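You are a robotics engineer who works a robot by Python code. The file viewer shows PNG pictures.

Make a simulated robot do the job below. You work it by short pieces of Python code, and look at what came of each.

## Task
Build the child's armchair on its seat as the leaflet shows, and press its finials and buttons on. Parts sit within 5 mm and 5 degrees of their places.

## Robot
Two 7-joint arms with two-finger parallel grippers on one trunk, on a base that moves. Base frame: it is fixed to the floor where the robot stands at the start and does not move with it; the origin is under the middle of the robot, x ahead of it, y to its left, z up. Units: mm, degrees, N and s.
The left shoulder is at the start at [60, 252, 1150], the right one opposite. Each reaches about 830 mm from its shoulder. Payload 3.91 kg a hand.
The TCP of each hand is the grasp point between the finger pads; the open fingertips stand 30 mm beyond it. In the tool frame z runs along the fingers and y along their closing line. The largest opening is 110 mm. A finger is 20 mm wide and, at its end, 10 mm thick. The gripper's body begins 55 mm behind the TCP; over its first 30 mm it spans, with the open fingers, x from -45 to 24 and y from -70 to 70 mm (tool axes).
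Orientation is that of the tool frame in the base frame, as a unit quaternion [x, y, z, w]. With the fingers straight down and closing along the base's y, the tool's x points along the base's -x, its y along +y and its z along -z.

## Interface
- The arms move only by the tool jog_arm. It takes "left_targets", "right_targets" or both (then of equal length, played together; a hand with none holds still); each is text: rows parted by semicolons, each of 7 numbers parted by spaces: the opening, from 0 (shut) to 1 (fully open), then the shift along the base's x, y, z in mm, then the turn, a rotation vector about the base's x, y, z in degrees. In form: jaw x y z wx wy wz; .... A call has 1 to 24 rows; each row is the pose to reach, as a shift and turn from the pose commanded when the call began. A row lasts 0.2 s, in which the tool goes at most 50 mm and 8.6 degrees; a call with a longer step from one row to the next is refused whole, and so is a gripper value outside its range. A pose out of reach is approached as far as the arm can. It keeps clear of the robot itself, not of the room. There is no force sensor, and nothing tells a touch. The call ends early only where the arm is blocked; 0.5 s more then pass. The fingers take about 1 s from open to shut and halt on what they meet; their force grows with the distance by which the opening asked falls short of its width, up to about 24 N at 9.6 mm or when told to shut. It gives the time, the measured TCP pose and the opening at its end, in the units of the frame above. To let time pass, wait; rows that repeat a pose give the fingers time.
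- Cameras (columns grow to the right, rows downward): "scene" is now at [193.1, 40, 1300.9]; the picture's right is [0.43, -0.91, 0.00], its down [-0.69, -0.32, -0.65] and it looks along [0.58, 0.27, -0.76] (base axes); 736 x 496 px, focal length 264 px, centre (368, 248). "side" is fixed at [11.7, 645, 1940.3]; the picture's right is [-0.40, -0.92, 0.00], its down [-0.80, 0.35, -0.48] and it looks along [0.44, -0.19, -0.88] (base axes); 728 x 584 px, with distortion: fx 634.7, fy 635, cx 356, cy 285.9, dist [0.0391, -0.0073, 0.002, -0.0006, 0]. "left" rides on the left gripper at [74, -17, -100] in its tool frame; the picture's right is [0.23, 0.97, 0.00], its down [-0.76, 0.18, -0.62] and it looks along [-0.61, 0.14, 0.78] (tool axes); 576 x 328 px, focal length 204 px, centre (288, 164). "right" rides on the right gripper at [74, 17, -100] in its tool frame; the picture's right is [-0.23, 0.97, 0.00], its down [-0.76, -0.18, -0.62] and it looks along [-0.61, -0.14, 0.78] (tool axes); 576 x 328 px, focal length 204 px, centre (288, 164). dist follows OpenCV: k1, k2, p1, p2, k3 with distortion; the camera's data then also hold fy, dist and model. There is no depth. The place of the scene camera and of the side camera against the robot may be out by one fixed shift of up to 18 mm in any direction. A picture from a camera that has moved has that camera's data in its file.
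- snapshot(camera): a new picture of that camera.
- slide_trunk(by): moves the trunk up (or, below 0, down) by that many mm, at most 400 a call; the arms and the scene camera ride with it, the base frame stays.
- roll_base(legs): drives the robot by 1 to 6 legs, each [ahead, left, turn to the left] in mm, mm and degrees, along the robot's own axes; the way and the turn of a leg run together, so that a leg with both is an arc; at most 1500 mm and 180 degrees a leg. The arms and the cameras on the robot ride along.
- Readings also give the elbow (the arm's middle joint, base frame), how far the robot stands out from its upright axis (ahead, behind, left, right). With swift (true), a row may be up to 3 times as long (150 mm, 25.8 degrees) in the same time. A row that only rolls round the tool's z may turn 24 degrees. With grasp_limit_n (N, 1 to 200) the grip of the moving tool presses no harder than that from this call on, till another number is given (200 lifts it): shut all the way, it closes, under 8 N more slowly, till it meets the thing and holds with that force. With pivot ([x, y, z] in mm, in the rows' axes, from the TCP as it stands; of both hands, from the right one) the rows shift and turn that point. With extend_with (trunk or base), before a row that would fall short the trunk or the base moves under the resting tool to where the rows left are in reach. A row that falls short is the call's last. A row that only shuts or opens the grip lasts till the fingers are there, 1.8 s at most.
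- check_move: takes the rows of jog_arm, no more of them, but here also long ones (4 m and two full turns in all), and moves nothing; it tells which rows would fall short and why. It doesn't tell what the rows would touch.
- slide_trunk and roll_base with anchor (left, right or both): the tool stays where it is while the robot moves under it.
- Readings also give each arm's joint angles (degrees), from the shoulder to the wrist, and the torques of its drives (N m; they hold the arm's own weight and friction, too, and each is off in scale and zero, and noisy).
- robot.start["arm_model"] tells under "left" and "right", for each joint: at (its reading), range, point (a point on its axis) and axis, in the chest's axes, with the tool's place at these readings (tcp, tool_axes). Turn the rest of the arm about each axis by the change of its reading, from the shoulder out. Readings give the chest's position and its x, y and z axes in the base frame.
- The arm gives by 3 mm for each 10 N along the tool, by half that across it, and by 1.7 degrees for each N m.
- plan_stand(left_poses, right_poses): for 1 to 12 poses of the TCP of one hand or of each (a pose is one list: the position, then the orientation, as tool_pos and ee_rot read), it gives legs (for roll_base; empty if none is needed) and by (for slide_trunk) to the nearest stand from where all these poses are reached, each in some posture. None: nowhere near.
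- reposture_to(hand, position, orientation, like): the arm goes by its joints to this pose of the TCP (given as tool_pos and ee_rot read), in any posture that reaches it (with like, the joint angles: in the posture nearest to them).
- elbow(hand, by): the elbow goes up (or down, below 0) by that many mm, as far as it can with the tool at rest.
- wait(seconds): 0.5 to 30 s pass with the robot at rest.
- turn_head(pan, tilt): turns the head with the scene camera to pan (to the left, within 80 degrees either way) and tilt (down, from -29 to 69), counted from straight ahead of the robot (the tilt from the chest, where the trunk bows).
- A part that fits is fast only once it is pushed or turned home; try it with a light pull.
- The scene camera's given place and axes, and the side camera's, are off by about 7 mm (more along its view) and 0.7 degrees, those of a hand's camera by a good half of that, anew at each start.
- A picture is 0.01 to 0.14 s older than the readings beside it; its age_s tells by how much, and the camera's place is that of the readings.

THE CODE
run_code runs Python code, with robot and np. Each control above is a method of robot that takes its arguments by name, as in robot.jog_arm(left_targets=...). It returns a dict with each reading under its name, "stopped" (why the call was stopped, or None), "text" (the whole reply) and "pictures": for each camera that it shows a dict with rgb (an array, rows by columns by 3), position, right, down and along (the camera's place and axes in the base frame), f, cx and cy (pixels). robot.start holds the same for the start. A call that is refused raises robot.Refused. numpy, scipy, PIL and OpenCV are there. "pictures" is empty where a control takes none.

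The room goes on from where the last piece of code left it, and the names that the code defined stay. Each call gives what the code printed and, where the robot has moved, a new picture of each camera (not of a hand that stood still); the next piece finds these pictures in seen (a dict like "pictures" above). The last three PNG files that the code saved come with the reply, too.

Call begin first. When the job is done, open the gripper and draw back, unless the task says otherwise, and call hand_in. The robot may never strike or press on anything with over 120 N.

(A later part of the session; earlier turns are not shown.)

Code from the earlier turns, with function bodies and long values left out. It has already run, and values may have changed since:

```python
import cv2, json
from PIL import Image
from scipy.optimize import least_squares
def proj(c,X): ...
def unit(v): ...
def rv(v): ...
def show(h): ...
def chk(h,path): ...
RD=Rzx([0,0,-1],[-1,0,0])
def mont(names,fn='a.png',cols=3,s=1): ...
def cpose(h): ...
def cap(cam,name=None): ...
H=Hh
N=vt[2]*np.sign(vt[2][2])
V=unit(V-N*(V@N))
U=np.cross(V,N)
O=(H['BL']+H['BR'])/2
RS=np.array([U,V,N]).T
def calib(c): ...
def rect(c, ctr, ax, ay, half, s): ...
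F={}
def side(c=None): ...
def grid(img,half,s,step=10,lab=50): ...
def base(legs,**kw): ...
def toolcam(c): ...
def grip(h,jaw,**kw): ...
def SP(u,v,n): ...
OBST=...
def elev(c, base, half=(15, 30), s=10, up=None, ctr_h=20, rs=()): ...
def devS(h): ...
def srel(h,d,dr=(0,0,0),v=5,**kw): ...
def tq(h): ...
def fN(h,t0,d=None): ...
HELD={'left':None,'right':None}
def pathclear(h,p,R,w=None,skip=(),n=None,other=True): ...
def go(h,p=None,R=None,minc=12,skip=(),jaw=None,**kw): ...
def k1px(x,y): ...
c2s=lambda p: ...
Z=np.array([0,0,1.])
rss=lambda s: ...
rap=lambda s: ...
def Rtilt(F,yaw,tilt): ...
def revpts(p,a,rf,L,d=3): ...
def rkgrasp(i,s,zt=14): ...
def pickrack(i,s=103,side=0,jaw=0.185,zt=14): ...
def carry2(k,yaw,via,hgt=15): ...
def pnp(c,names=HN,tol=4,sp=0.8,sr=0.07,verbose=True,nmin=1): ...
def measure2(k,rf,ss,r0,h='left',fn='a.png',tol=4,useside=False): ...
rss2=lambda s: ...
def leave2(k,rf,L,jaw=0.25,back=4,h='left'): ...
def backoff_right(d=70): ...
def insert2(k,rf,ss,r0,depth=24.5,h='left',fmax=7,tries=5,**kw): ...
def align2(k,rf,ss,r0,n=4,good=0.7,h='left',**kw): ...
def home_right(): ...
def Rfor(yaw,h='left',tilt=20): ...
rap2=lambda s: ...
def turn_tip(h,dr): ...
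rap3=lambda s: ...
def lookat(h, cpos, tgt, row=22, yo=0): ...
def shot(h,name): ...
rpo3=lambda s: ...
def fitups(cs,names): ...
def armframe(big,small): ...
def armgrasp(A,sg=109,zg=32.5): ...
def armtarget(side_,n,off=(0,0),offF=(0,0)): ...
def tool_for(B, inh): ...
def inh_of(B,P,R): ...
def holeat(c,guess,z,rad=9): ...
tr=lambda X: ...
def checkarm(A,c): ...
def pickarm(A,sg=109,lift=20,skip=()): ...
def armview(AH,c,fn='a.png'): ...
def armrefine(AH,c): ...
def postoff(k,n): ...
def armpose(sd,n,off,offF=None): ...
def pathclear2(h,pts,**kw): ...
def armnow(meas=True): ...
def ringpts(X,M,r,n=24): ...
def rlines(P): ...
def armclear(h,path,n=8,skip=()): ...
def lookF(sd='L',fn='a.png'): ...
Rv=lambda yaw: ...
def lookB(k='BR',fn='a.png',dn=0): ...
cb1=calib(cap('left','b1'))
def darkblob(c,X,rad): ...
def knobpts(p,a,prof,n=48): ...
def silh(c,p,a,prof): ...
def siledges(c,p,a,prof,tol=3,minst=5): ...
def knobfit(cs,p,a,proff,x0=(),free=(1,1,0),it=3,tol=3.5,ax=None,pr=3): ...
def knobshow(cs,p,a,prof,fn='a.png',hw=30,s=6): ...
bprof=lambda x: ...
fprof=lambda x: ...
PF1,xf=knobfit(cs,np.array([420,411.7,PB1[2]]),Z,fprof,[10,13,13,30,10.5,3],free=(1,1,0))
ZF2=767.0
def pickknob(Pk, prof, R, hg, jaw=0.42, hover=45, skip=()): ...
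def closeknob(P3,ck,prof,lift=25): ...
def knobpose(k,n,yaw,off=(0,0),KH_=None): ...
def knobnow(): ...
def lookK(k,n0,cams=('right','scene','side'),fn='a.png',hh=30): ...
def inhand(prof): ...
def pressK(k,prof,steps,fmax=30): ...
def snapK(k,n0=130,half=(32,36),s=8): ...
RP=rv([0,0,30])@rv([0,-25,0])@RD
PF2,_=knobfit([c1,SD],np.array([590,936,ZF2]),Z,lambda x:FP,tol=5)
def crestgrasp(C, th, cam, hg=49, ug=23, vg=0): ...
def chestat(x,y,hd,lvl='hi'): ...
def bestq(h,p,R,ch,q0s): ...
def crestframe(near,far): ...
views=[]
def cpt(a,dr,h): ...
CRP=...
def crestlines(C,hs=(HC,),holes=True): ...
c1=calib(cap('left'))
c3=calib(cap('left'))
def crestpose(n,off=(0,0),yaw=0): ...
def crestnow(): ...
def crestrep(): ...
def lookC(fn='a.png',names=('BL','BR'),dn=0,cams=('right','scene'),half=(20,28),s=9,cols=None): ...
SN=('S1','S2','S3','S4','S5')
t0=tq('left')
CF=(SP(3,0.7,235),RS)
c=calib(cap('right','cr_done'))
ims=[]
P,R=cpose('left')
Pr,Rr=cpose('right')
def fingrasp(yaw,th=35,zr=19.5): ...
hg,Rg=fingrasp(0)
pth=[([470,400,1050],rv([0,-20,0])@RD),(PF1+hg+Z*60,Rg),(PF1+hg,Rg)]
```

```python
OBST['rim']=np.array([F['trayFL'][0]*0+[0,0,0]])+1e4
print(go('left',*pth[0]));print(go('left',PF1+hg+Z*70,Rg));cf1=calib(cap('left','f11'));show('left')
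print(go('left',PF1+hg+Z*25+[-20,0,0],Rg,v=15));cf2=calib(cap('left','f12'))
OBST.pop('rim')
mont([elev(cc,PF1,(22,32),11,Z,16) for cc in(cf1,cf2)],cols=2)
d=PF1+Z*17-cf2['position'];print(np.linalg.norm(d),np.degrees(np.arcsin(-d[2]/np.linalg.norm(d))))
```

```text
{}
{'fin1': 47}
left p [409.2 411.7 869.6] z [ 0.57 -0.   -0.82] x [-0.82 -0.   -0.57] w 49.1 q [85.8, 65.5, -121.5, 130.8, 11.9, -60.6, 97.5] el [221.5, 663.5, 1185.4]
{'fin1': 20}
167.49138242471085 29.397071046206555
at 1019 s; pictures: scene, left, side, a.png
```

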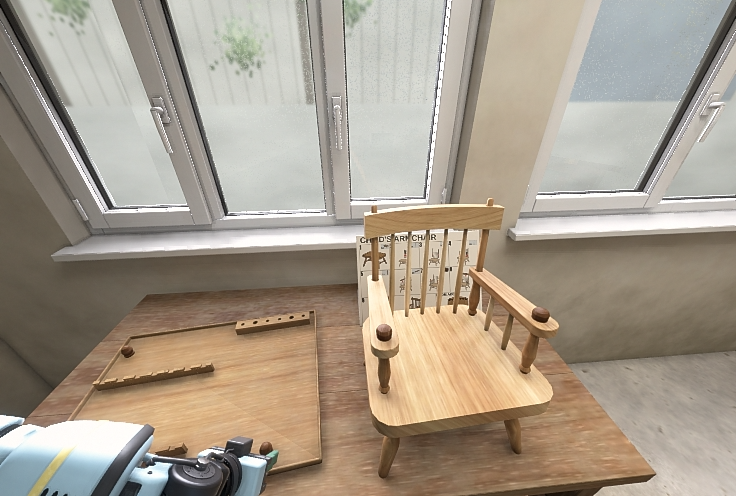

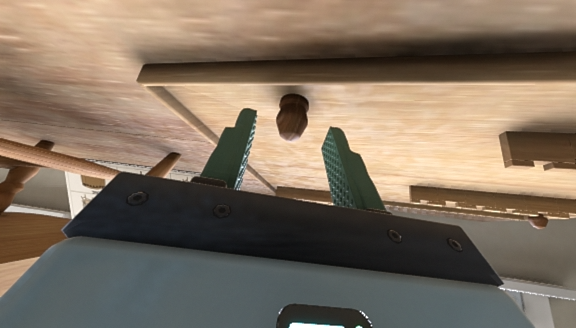

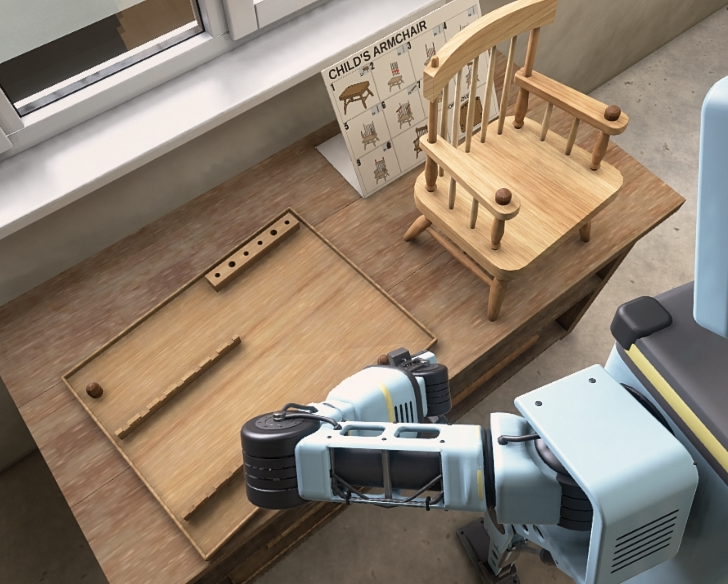

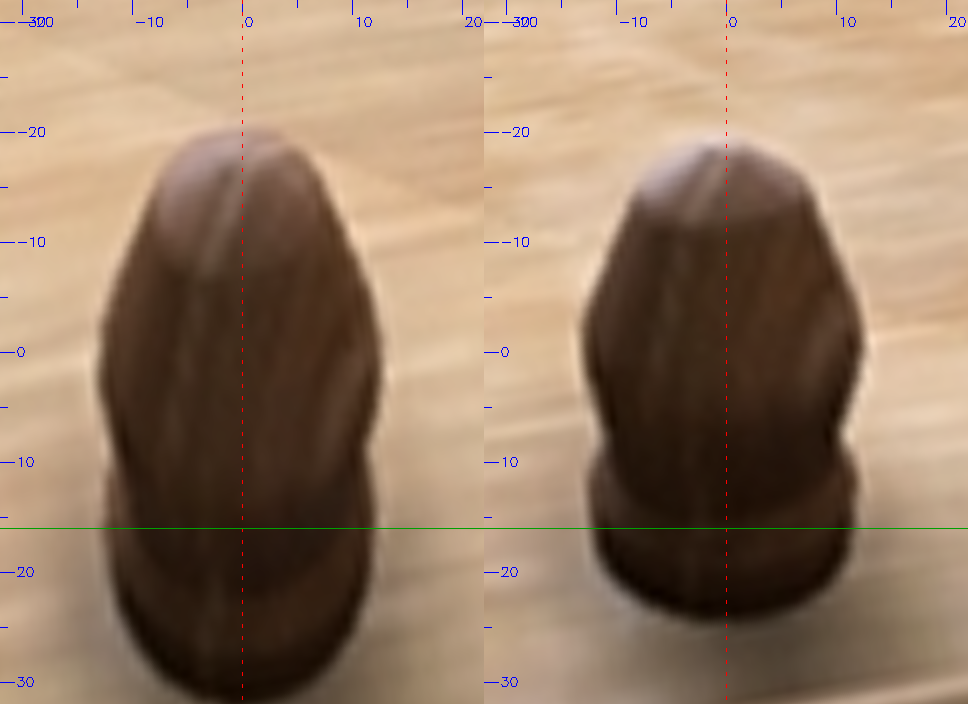

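```python
fprof=lambda x:[(0,x[0]),(4,x[1]),(x[2],x[3]),(x[4],x[5]),(x[6],1.5)]
PF1,xf=knobfit([cf1,cf2,cb1],PF1,Z,fprof,[11.8,12.3,16.5,12.8,30,8,35],free=(1,1,0));FP=fprof(xf);print(PF1,FP)
OBST.pop('fin1')
P3,ck=pickknob(PF1,FP,Rg,hg,jaw=0.45,hover=35)
o=(P3-ck['P'])@ck['R'];print(o,'corner height',(ck['P']+ck['R']@[10,0,30])[2]-ZF2)
mont(knobshow([cf1,cf2,ck],P3,Z,FP,None,hw=36,s=6),cols=3)
```

```text
knob n [48, 48, 48] mad px 0.20 x [-0.46  0.03 11.95 12.09 18.06 12.8  29.08  8.75 34.05]
[420.95 412.18 767.03] [(0, np.float64(11.947434309216215)), (4, np.float64(12.091609461239097)), (np.float64(18.057047489637224), np.float64(12.803205997460458)), (np.float64(29.075228591401768), np.float64(8.75449711062457)), (np.float64(34.045225524627355), 1.5)]
{}
  knob n [48] mad px 0.22 x [-0.73 -1.21]
{}
  knob n [48] mad px 0.29 x [-0.5   0.51]
err [ 1.82 -0.77  0.23]
  knob n [48] mad px 0.30 x [0.1  0.13]
err [ 0.29 -0.12 -4.54]
f 0.06553902337384837 z 0.7342248257235724
  knob n [48] mad px 0.20 x [0.16 0.12]
[10.16  1.01 33.99] corner height 3.3960782247539782
at 1022 s; pictures: scene, left, side, a.png
```

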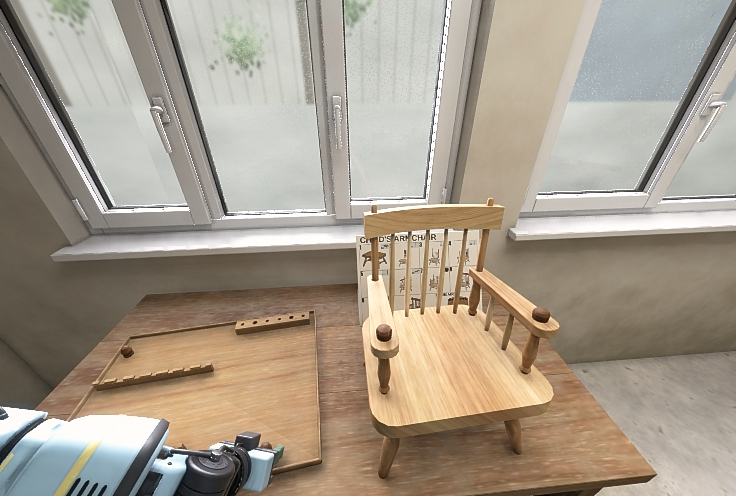

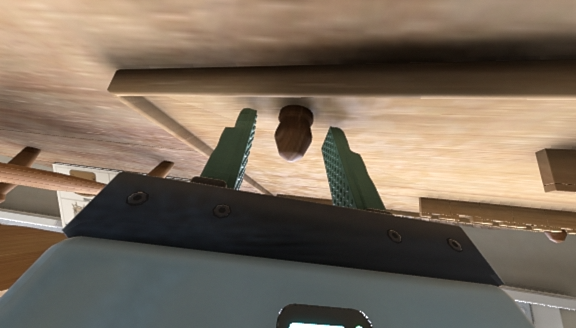

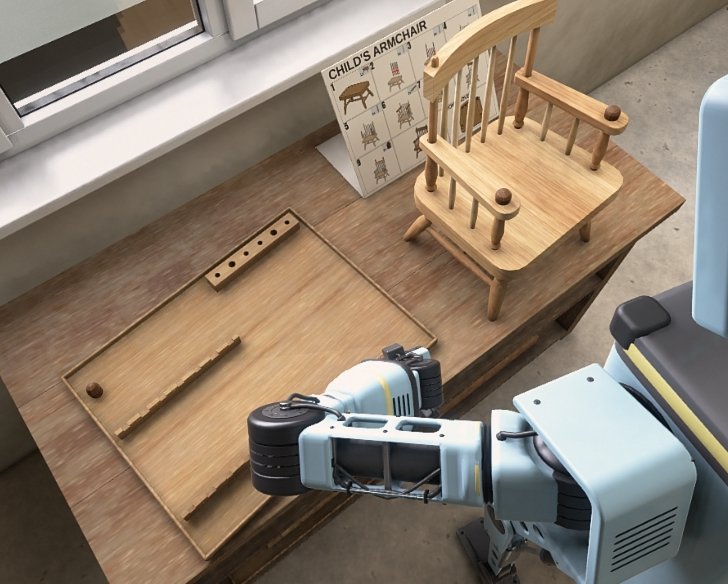

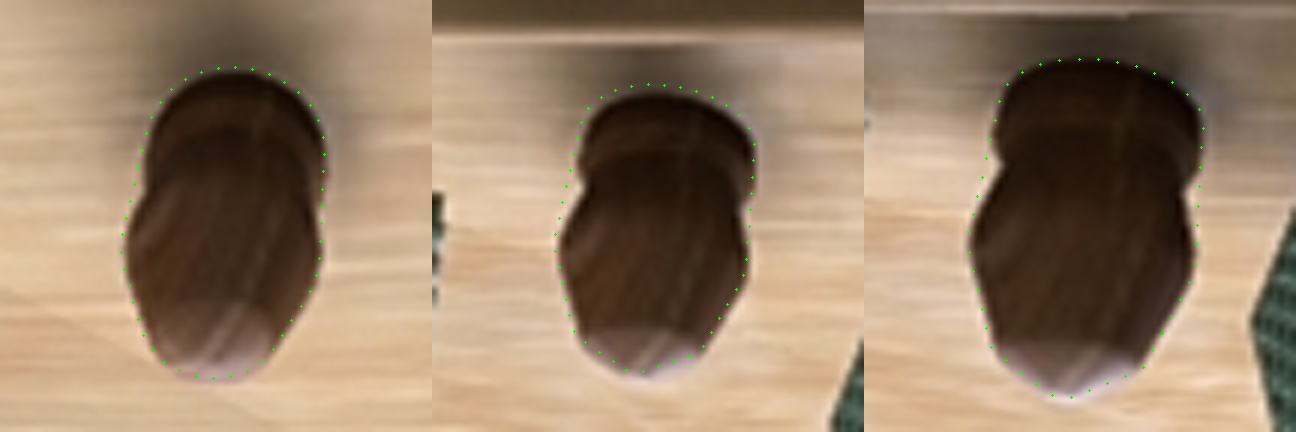

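```python
KH=closeknob(P3,ck,FP,lift=30)
def knobfit2(c,o,a,prof):
    # in-hand fit with tilt about the bulb centre
    e1=unit(np.cross([0,1,0],a));e2=np.array([0,1.,0]);x=np.zeros(5)
    def pa(x):
        a2=unit(a+np.radians(x[3])*e1+np.radians(x[4])*e2);return o+a*17+x[0]*e1+x[1]*e2+x[2]*a-a2*17,a2
    for i in range(3):
        E,Nn=siledges(c,*pa(x),prof,3 if i==0 else 2)
        def f(x):
            q=proj(c,knobpts(*pa(x),prof));return np.r_[((q@Nn.T).max(0)-(E*Nn).sum(1))/.3,x/[.7,1,2,5,5]]
        x=least_squares(f,x,loss='cauchy').x
    return x
print(knobfit2(toolcam(ck),(P3-ck['P'])@ck['R'],KH[1],FP),knobfit2(toolcam(cap('left')),*KH,FP))
```

```text
width 24.1 None []
  knob n [44] mad px 0.30 x [-0.11 -0.28]
  knob n [46] mad px 0.30 x [ 0.22 -0.01]
in hand [10.16  1.01 33.99] [10.25 -0.28 33.93] [10.08 -0.29 34.05] [-0.57 -0.   -0.82] width 24.1
[ 1.01  0.15 -0.72 -1.4  -0.34] [ 1.23  0.2  -0.85 -0.98 -0.11]
at 1025 s; pictures: scene, left, side, a.png
```

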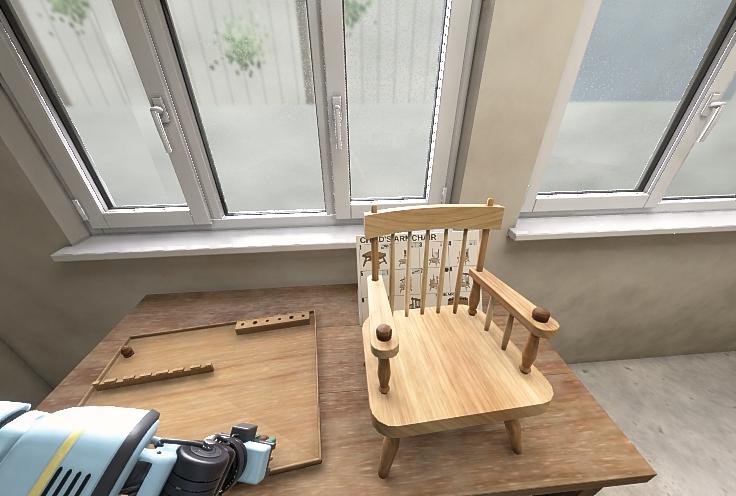

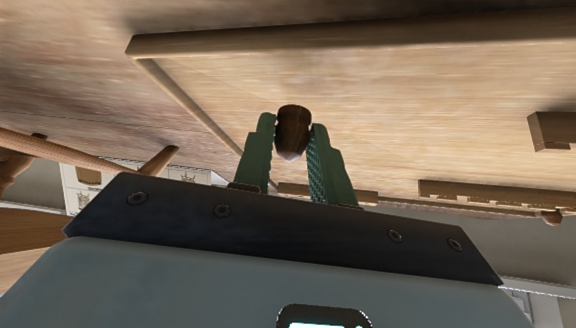

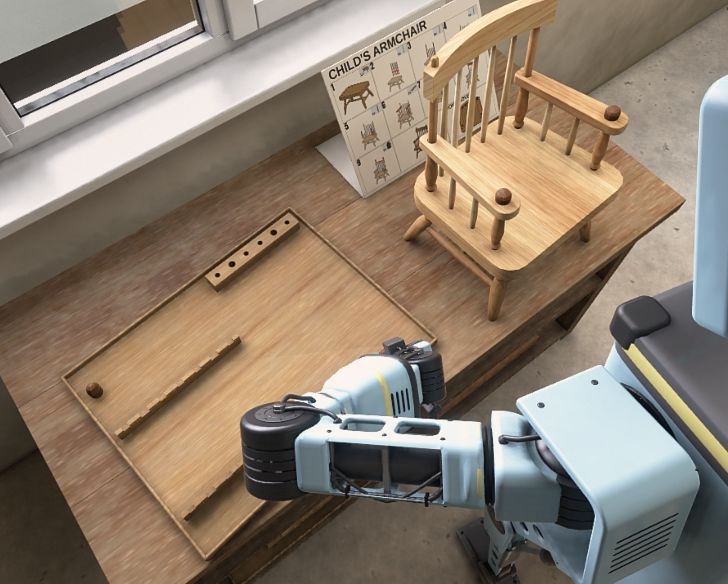

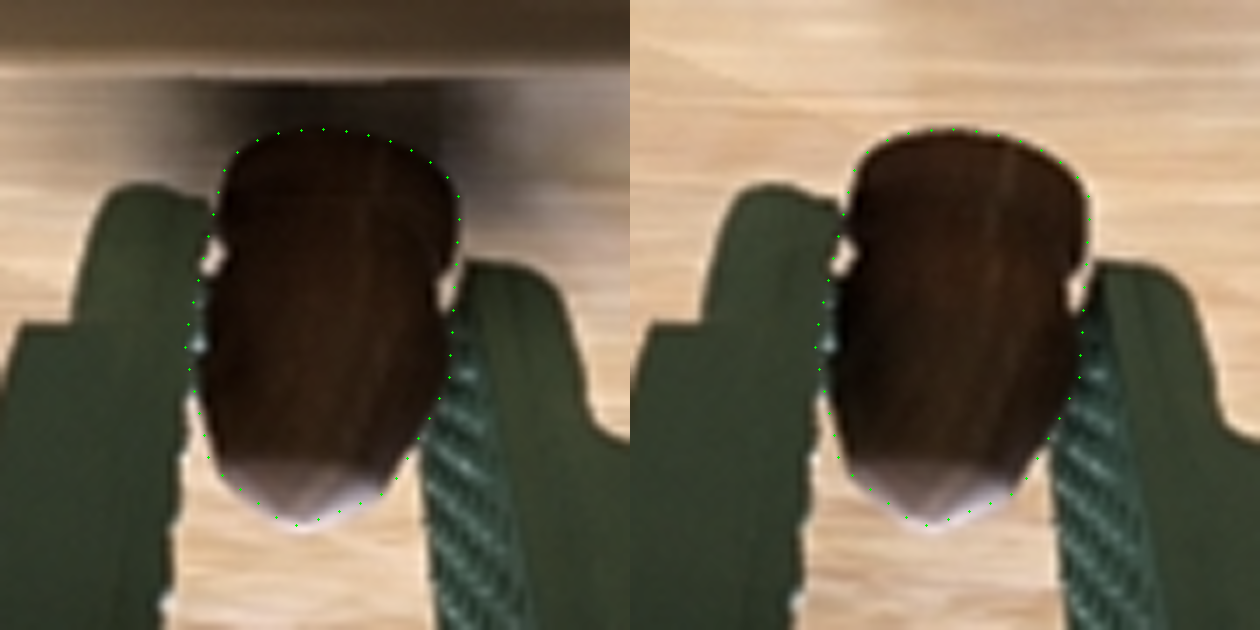

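```python
for yaw in(0,-25):
    Pt,Rt=knobpose('BR',325,yaw,(3,0))
    for bx_,by_ in((150,-120),(150,-170),(170,-170)):
        print(yaw,bx_,by_,Pt.round(),bestq('left',Pt,Rt,chestat(bx_,by_,0),[[120,15,-85,70,90,-100,60]]))
Pt,Rt=knobpose('BR',325,-15,(3,0))
P,R=cpose('left');print(go('left',P+[20,0,80],R,v=20));print(go('left',[480,400,1050],Rt));print(go('left',[520,350,1320],Rt));show('left')
```

```text
0 150 -120 [ 757.  -20. 1297.] (array([ 132.,   11., -105.,   63.,   94.,  -85.,   66.]), np.float64(0.0), 30)
0 150 -170 [ 757.  -20. 1297.] (array([ 132.,   19., -104.,   68.,   93.,  -85.,   64.]), np.float64(0.0), 30)
0 170 -170 [ 757.  -20. 1297.] (array([ 134.,   21., -105.,   75.,   94.,  -85.,   68.]), np.float64(0.0), 30)
-25 150 -120 [ 757.  -15. 1297.] (array([121.,  20., -84.,  70.,  86., -85.,  44.]), np.float64(0.0), 30)
-25 150 -170 [ 757.  -15. 1297.] (array([121.,  27., -84.,  73.,  86., -85.,  40.]), np.float64(0.0), 30)
-25 170 -170 [ 757.  -15. 1297.] (array([123.,  29., -85.,  79.,  88., -85.,  44.]), np.float64(0.0), 30)
{}
{}
{}
left p [ 517.4  354.8 1321.1] z [ 0.48 -0.01 -0.88] x [-0.87 -0.05 -0.48] w 24.1 q [136.9, 48.6, -92.0, 106.3, 95.0, -91.7, 61.1] el [268.0, 600.9, 1384.9]
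at 1030 s; pictures: scene, left, side
```

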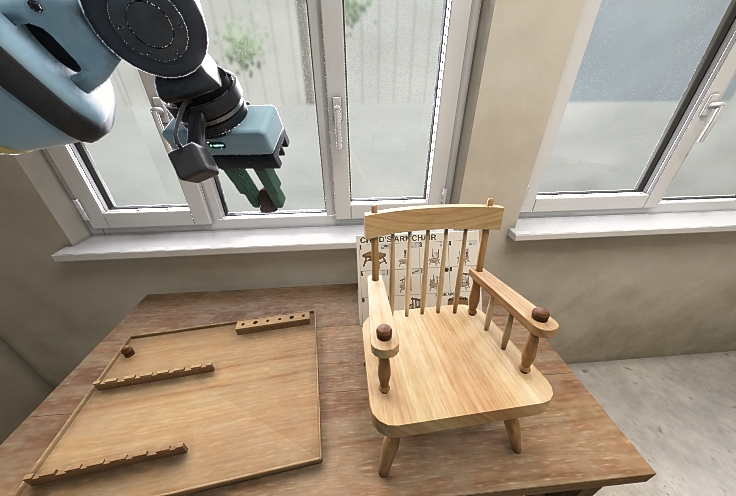

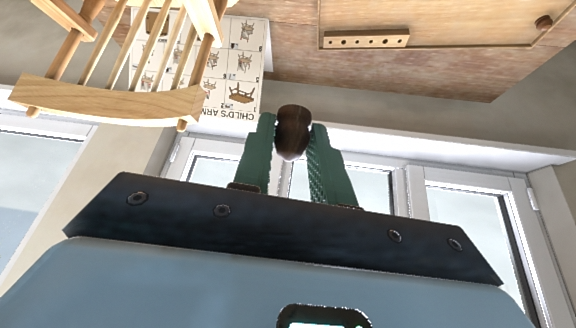

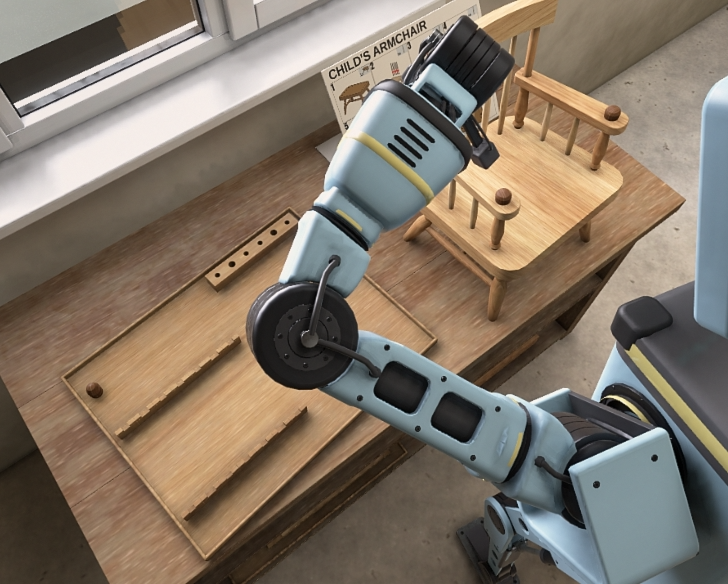

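```python
P,R=cpose('left');print(pathclear('left',P+[105,-245,0],R))
base([[110,-240,0]])
print(go('left',Pt+N*15,Rt,v=25));print(go('left',Pt,Rt,v=8));show('left');print(devS('left'))
p3,R3=lookat('right',SP(-55,-315,280),H['BR']+N*300,22,0)
path=[(p3-R3[:,2]*80,R3),(p3,R3)]
print(pathclear2('right',path));armclear('right',path)
for p_,R_ in path: go('right',p_,R_,minc=15)
def lookK(k,n0,cams=('right','left'),fn='a.png',hh=34,hw=26):
    Pk,a=knobnow();print('knob',(Pk-H[k])@RS,'axis',np.degrees(a@RS)[:2],'dev',devS('left')[0]);ims=[]
    for nm in cams:
        cc=calib(cap(nm)) if nm in('left','right') else side() if nm=='side' else cap('scene')
        X=H[k]+N*n0+U*3;vw=X-cc['position'];L=unit(np.cross(vw,N));print(nm,'L',(L@RS)[:2])
        if nm=='scene': X=X+L*15+N*9
        ims.append(grid(rect(cc,X,L,-N,(hw,hh),10),(hw,hh),10,5,10))
    mont(ims,fn,3);return Pk
Pk=lookK('BR',320,hh=44)
```

```text
{'BL': 89, 'crest': 90}
None [] [153.5, -117.3, -1.2] [150.1, -116.0, 1248.8] [492.0, 280.0, 549.0, 652.0]
{'BR': 37, 'crest': 55, 'S5': 85}
{'BR': 22, 'crest': 40, 'S5': 74}
left p [ 758.1  -19.  1296.5] z [ 0.48 -0.   -0.87] x [-0.87 -0.05 -0.48] w 24.1 q [127.3, 18.6, -93.8, 70.5, 88.9, -84.6, 55.5] el [470.2, 208.7, 1384.8]
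(array([ 0.79, -2.14, -0.53]), array([0.15, 0.06, 0.18]))
[{'left': 81}, {'left': 49, 'crest': 52, 'leftheld': 57}]
[-66. 147.  84.  69. 164. -49. -72.] err 46.6 margin 0 {'left': 227, 'leftarm': 279, 'crest': 295}
[-66. 147.  81.  81. 164. -32. -71.] err 79.6 margin 0 {'left': 178, 'leftarm': 233, 'crest': 244}
knob [  3.07  -1.69 324.51] axis [ 0.01 -0.05] dev [ 0.44 -2.25 -0.46]
right L [ 0.96 -0.29]
left L [-0.11 -0.99]
at 1041 s; pictures: scene, right, left, side, a.png
```

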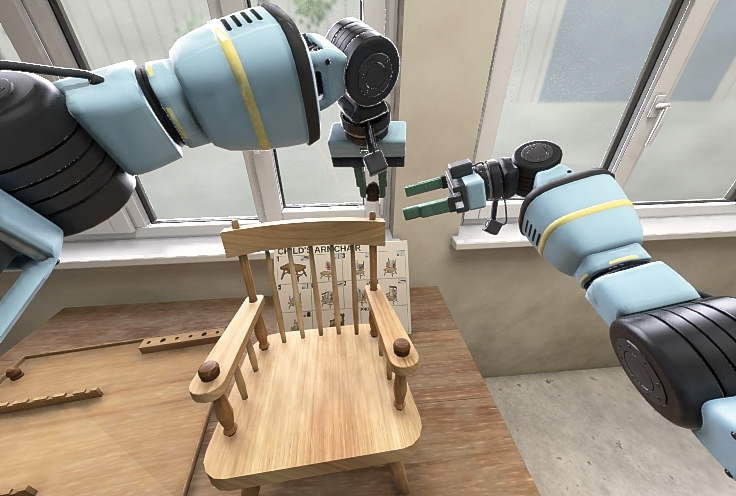

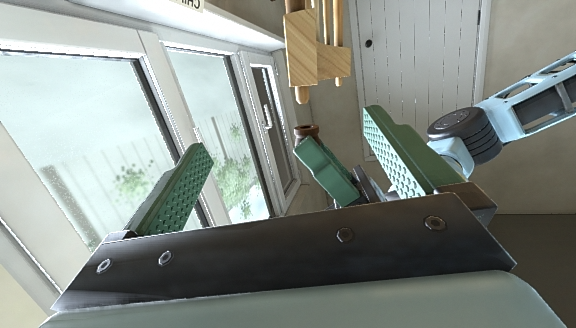

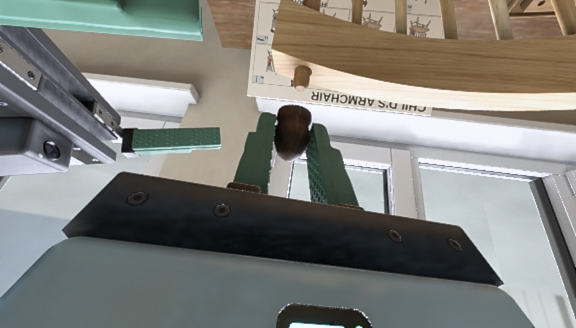

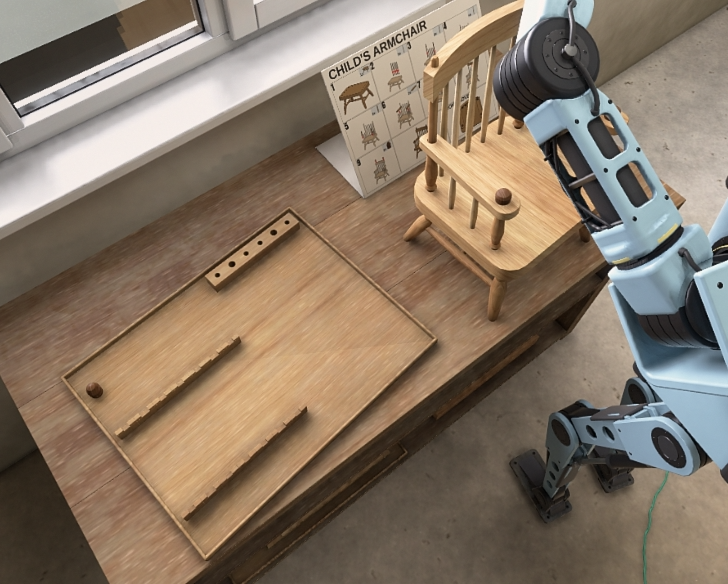

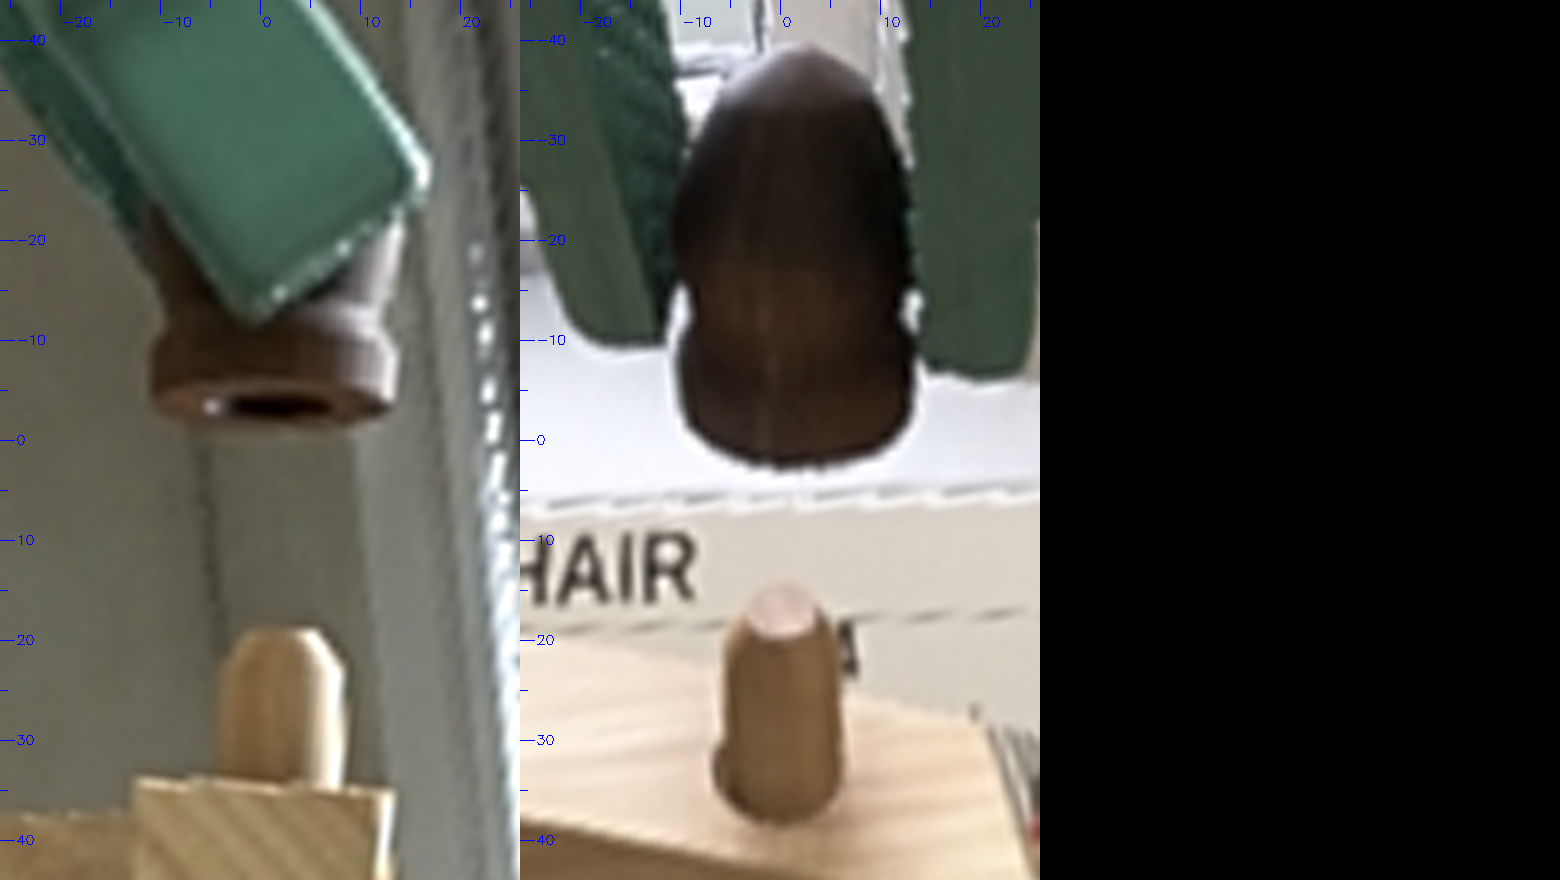

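```python
srel('left',[1.0,1.3,-19],v=4);Pk=lookK('BR',303)
```

```text
knob [  3.29   0.14 307.18] axis [-0.03 -0.06] dev [-0.9  -1.23  1.51]
right L [ 0.96 -0.29]
left L [-0.12 -0.99]
at 1042 s; pictures: scene, left, side, a.png
```

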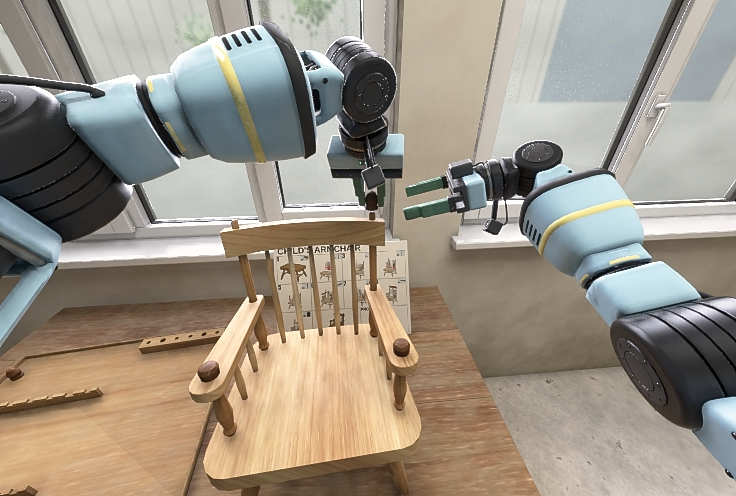

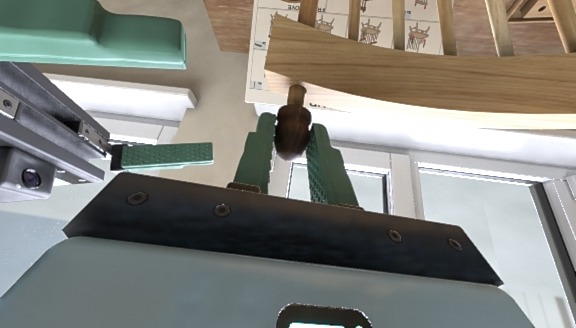

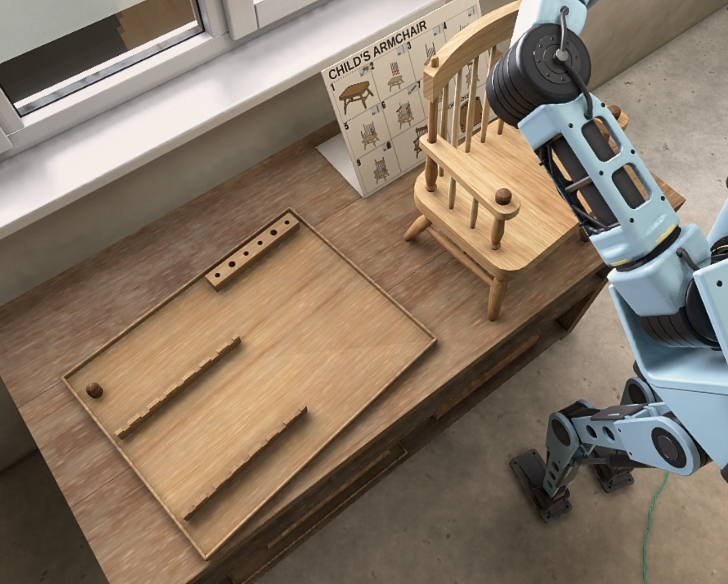

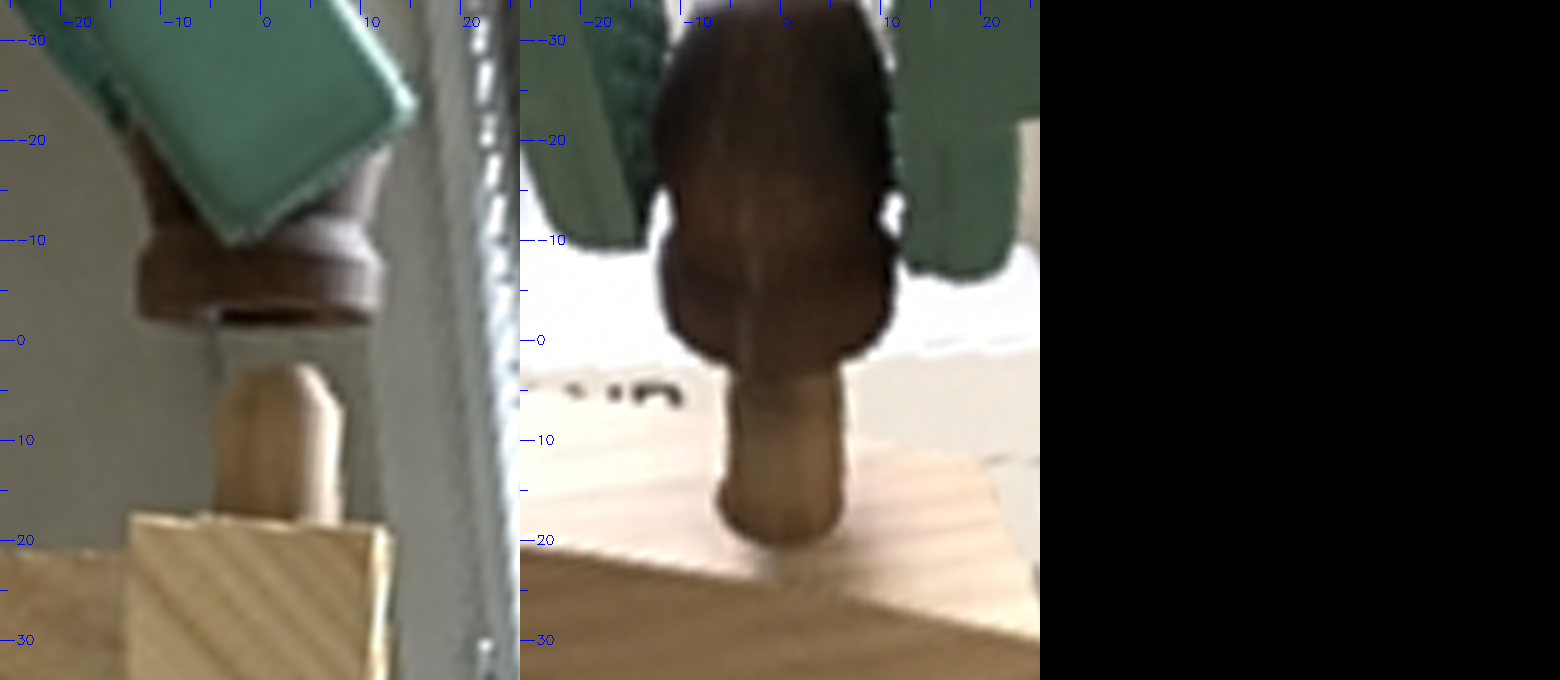

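```python
srel('left',[1.3,-0.8,-3.5],v=3);t0=tq('left');Pk=lookK('BR',300)
```

```text
knob [  5.27   0.28 302.46] axis [ 0.1  -0.08] dev [0.44 0.29 0.06]
right L [ 0.96 -0.29]
left L [-0.13 -0.99]
at 1043 s; pictures: scene, left, side, a.png
```

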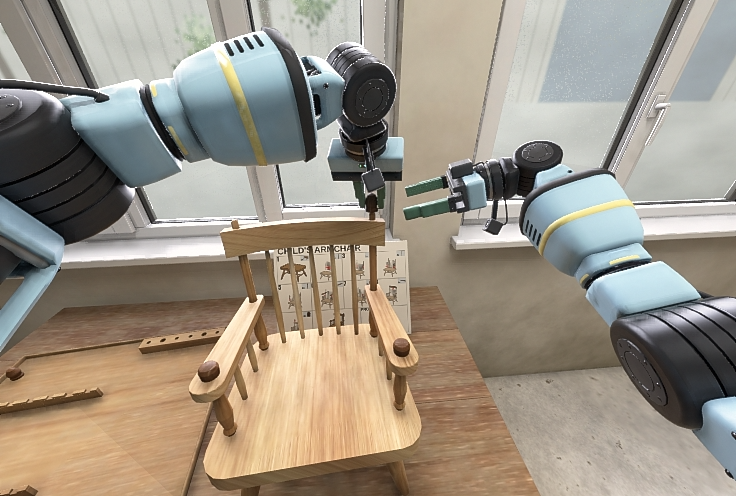

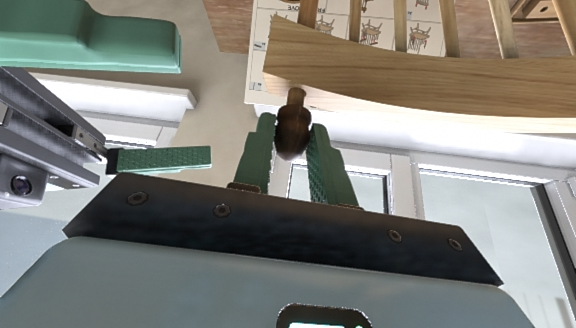

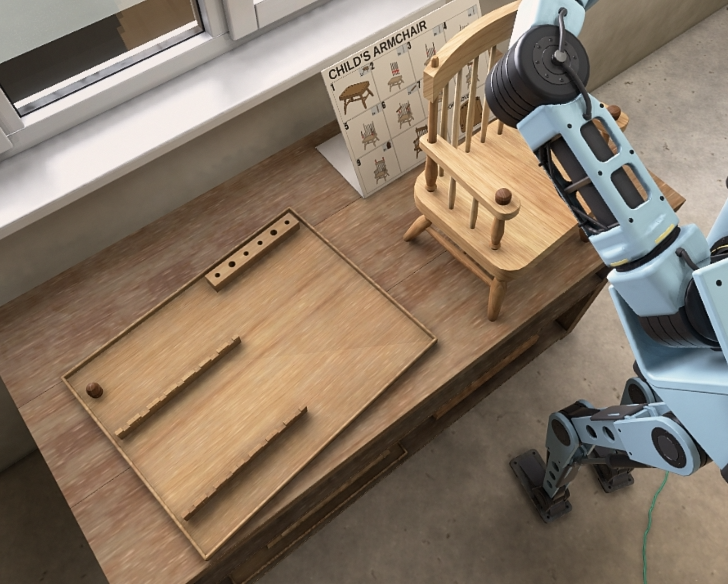

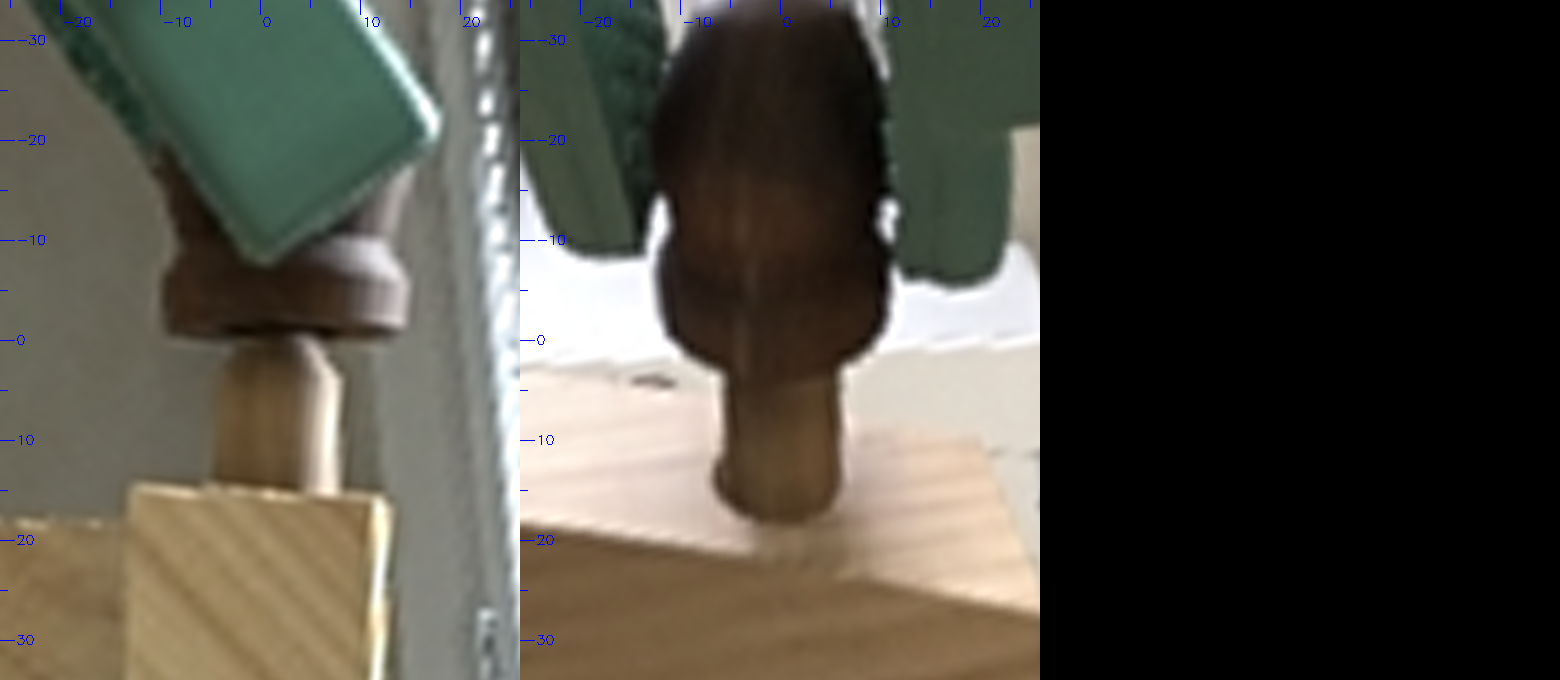

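```python
srel('left',[-0.8,-0.5,-3],v=2.5);print(fN('left',t0))
pressK('BR',FP,[3,4,4,2,2,2,2,2,1.5,1.5],16)
Pk=lookK('BR',295)
```

```text
-0.1174885316562821
  knob n [41] mad px 0.30 x [-0.14 -0.12]
n 296.1 f 0.2 slip -0.1 dev [-0.86  1.86 -0.9 ] w 24.1
  knob n [43] mad px 0.37 x [-0.06 -0.28]
n 292.2 f -0.5 slip -0.3 dev [ 1.35 -0.16 -0.79] w 24.1
  knob n [43] mad px 0.31 x [-0.06 -0.24]
n 289.2 f -0.5 slip -0.2 dev [0.13 0.69 1.27] w 24.1
  knob n [43] mad px 0.30 x [-0.05 -0.19]
n 285.7 f -0.6 slip -0.2 dev [-0.34  1.18 -0.8 ] w 24.1
  knob n [44] mad px 0.22 x [-0.08 -0.13]
n 285.7 f 4.3 slip -0.1 dev [-1.85  1.24  0.74] w 24.1
  knob n [46] mad px 0.28 x [-0.05 -0.12]
n 284.8 f 8.7 slip -0.1 dev [-2.16  1.23  2.61] w 24.1
  knob n [44] mad px 0.22 x [-0.06 -0.12]
n 286.4 f 13.1 slip -0.1 dev [-0.87  0.38  5.85] w 24.1
  knob n [46] mad px 0.21 x [-0.06 -0.1 ]
n 285.8 f 17.2 slip -0.1 dev [-1.27  0.4   7.7 ] w 24.1
knob [  2.89  -0.06 285.81] axis [-0.55  0.32] dev [-1.27  0.4   7.7 ]
right L [ 0.96 -0.29]
left L [-0.12 -0.99]
at 1049 s; pictures: scene, left, side, a.png
```

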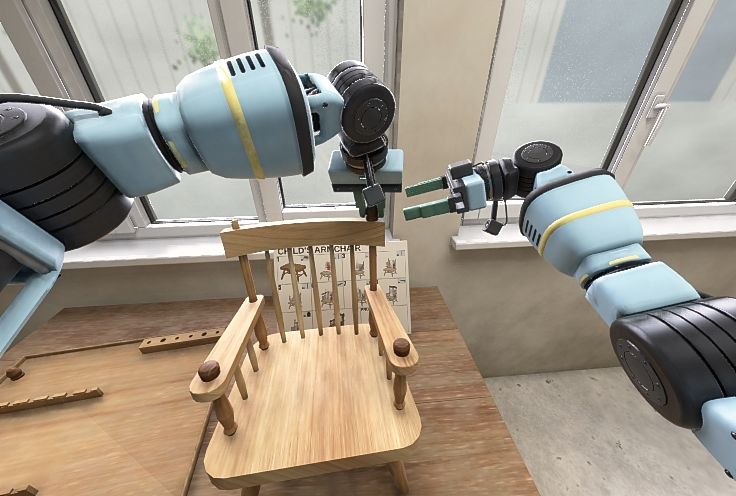

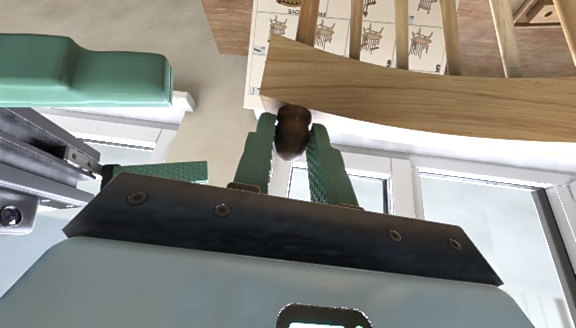

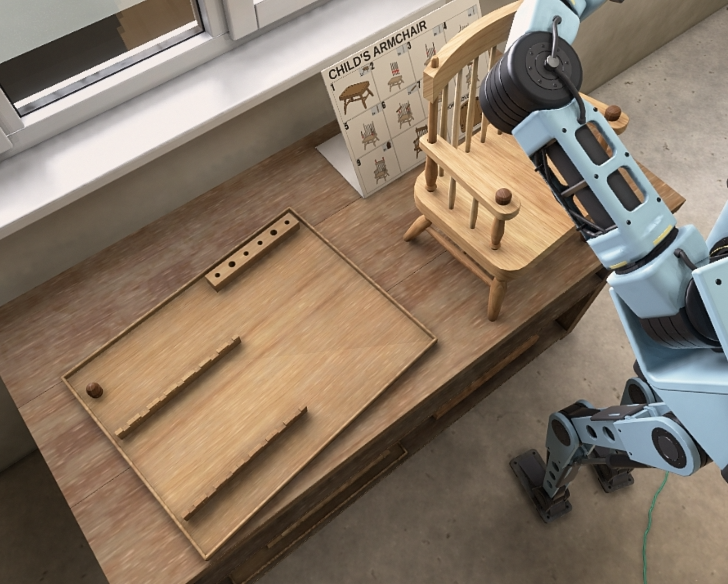

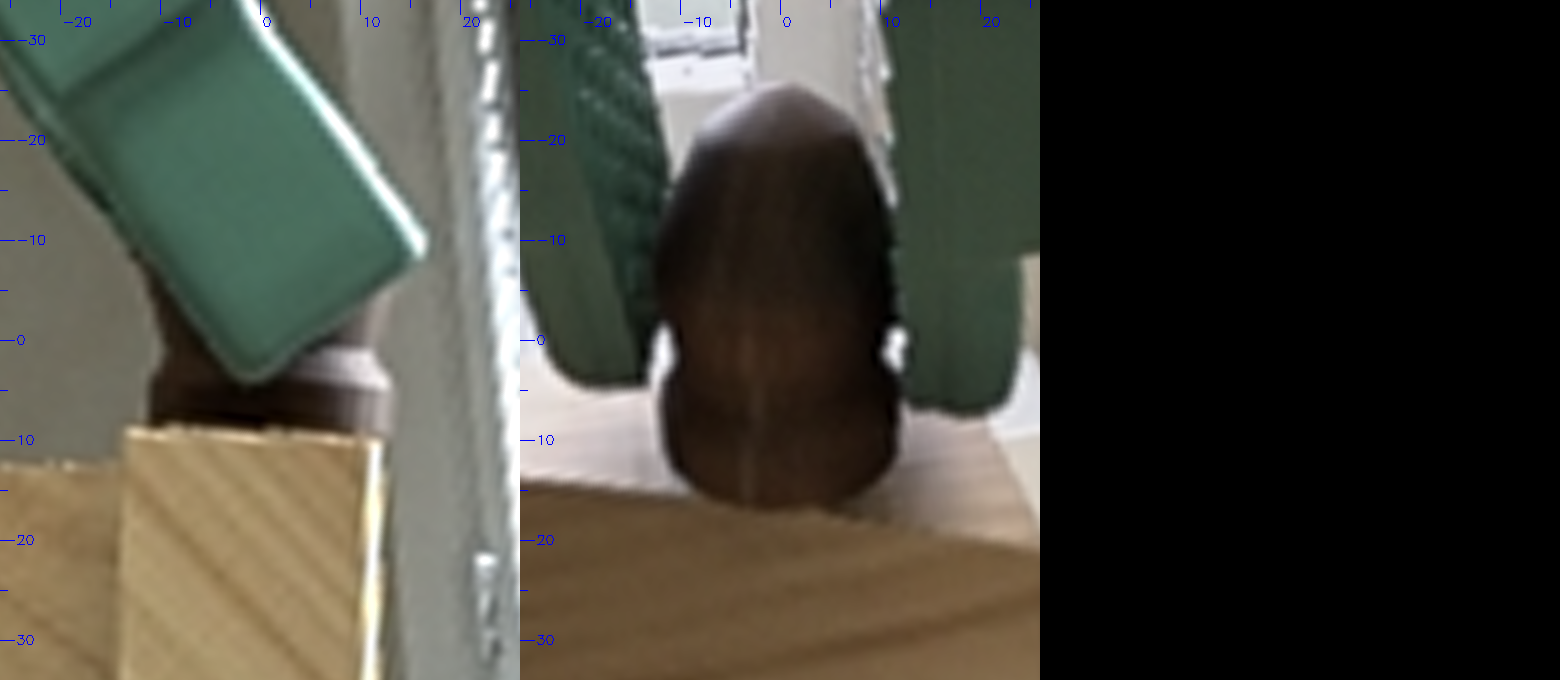

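```python
srel('left',[0,0,7],v=3);print(fN('left',t0));CR=calib(cap('right'))
grip('left',0,grasp_limit_n=6);ims=[snapK('BR',285)];print(fN('left',t0),inhand(FP))
srel('left',[0,0,3.5],v=2);ims.append(snapK('BR',285));print(fN('left',t0),inhand(FP),devS('left')[0])
mont(ims,cols=2)
```

```text
4.674988260711258
width 24.4 None []
  knob n [45] mad px 0.30 x [-0.04 -0.12]
4.66057931952432 -0.12112106699880563
  knob n [44] mad px 0.31 x [-0.12 -0.07]
-4.629751759841965 -0.07180725098482905 [ 0.65  2.12 -3.  ]
at 1051 s; pictures: scene, side, a.png
```

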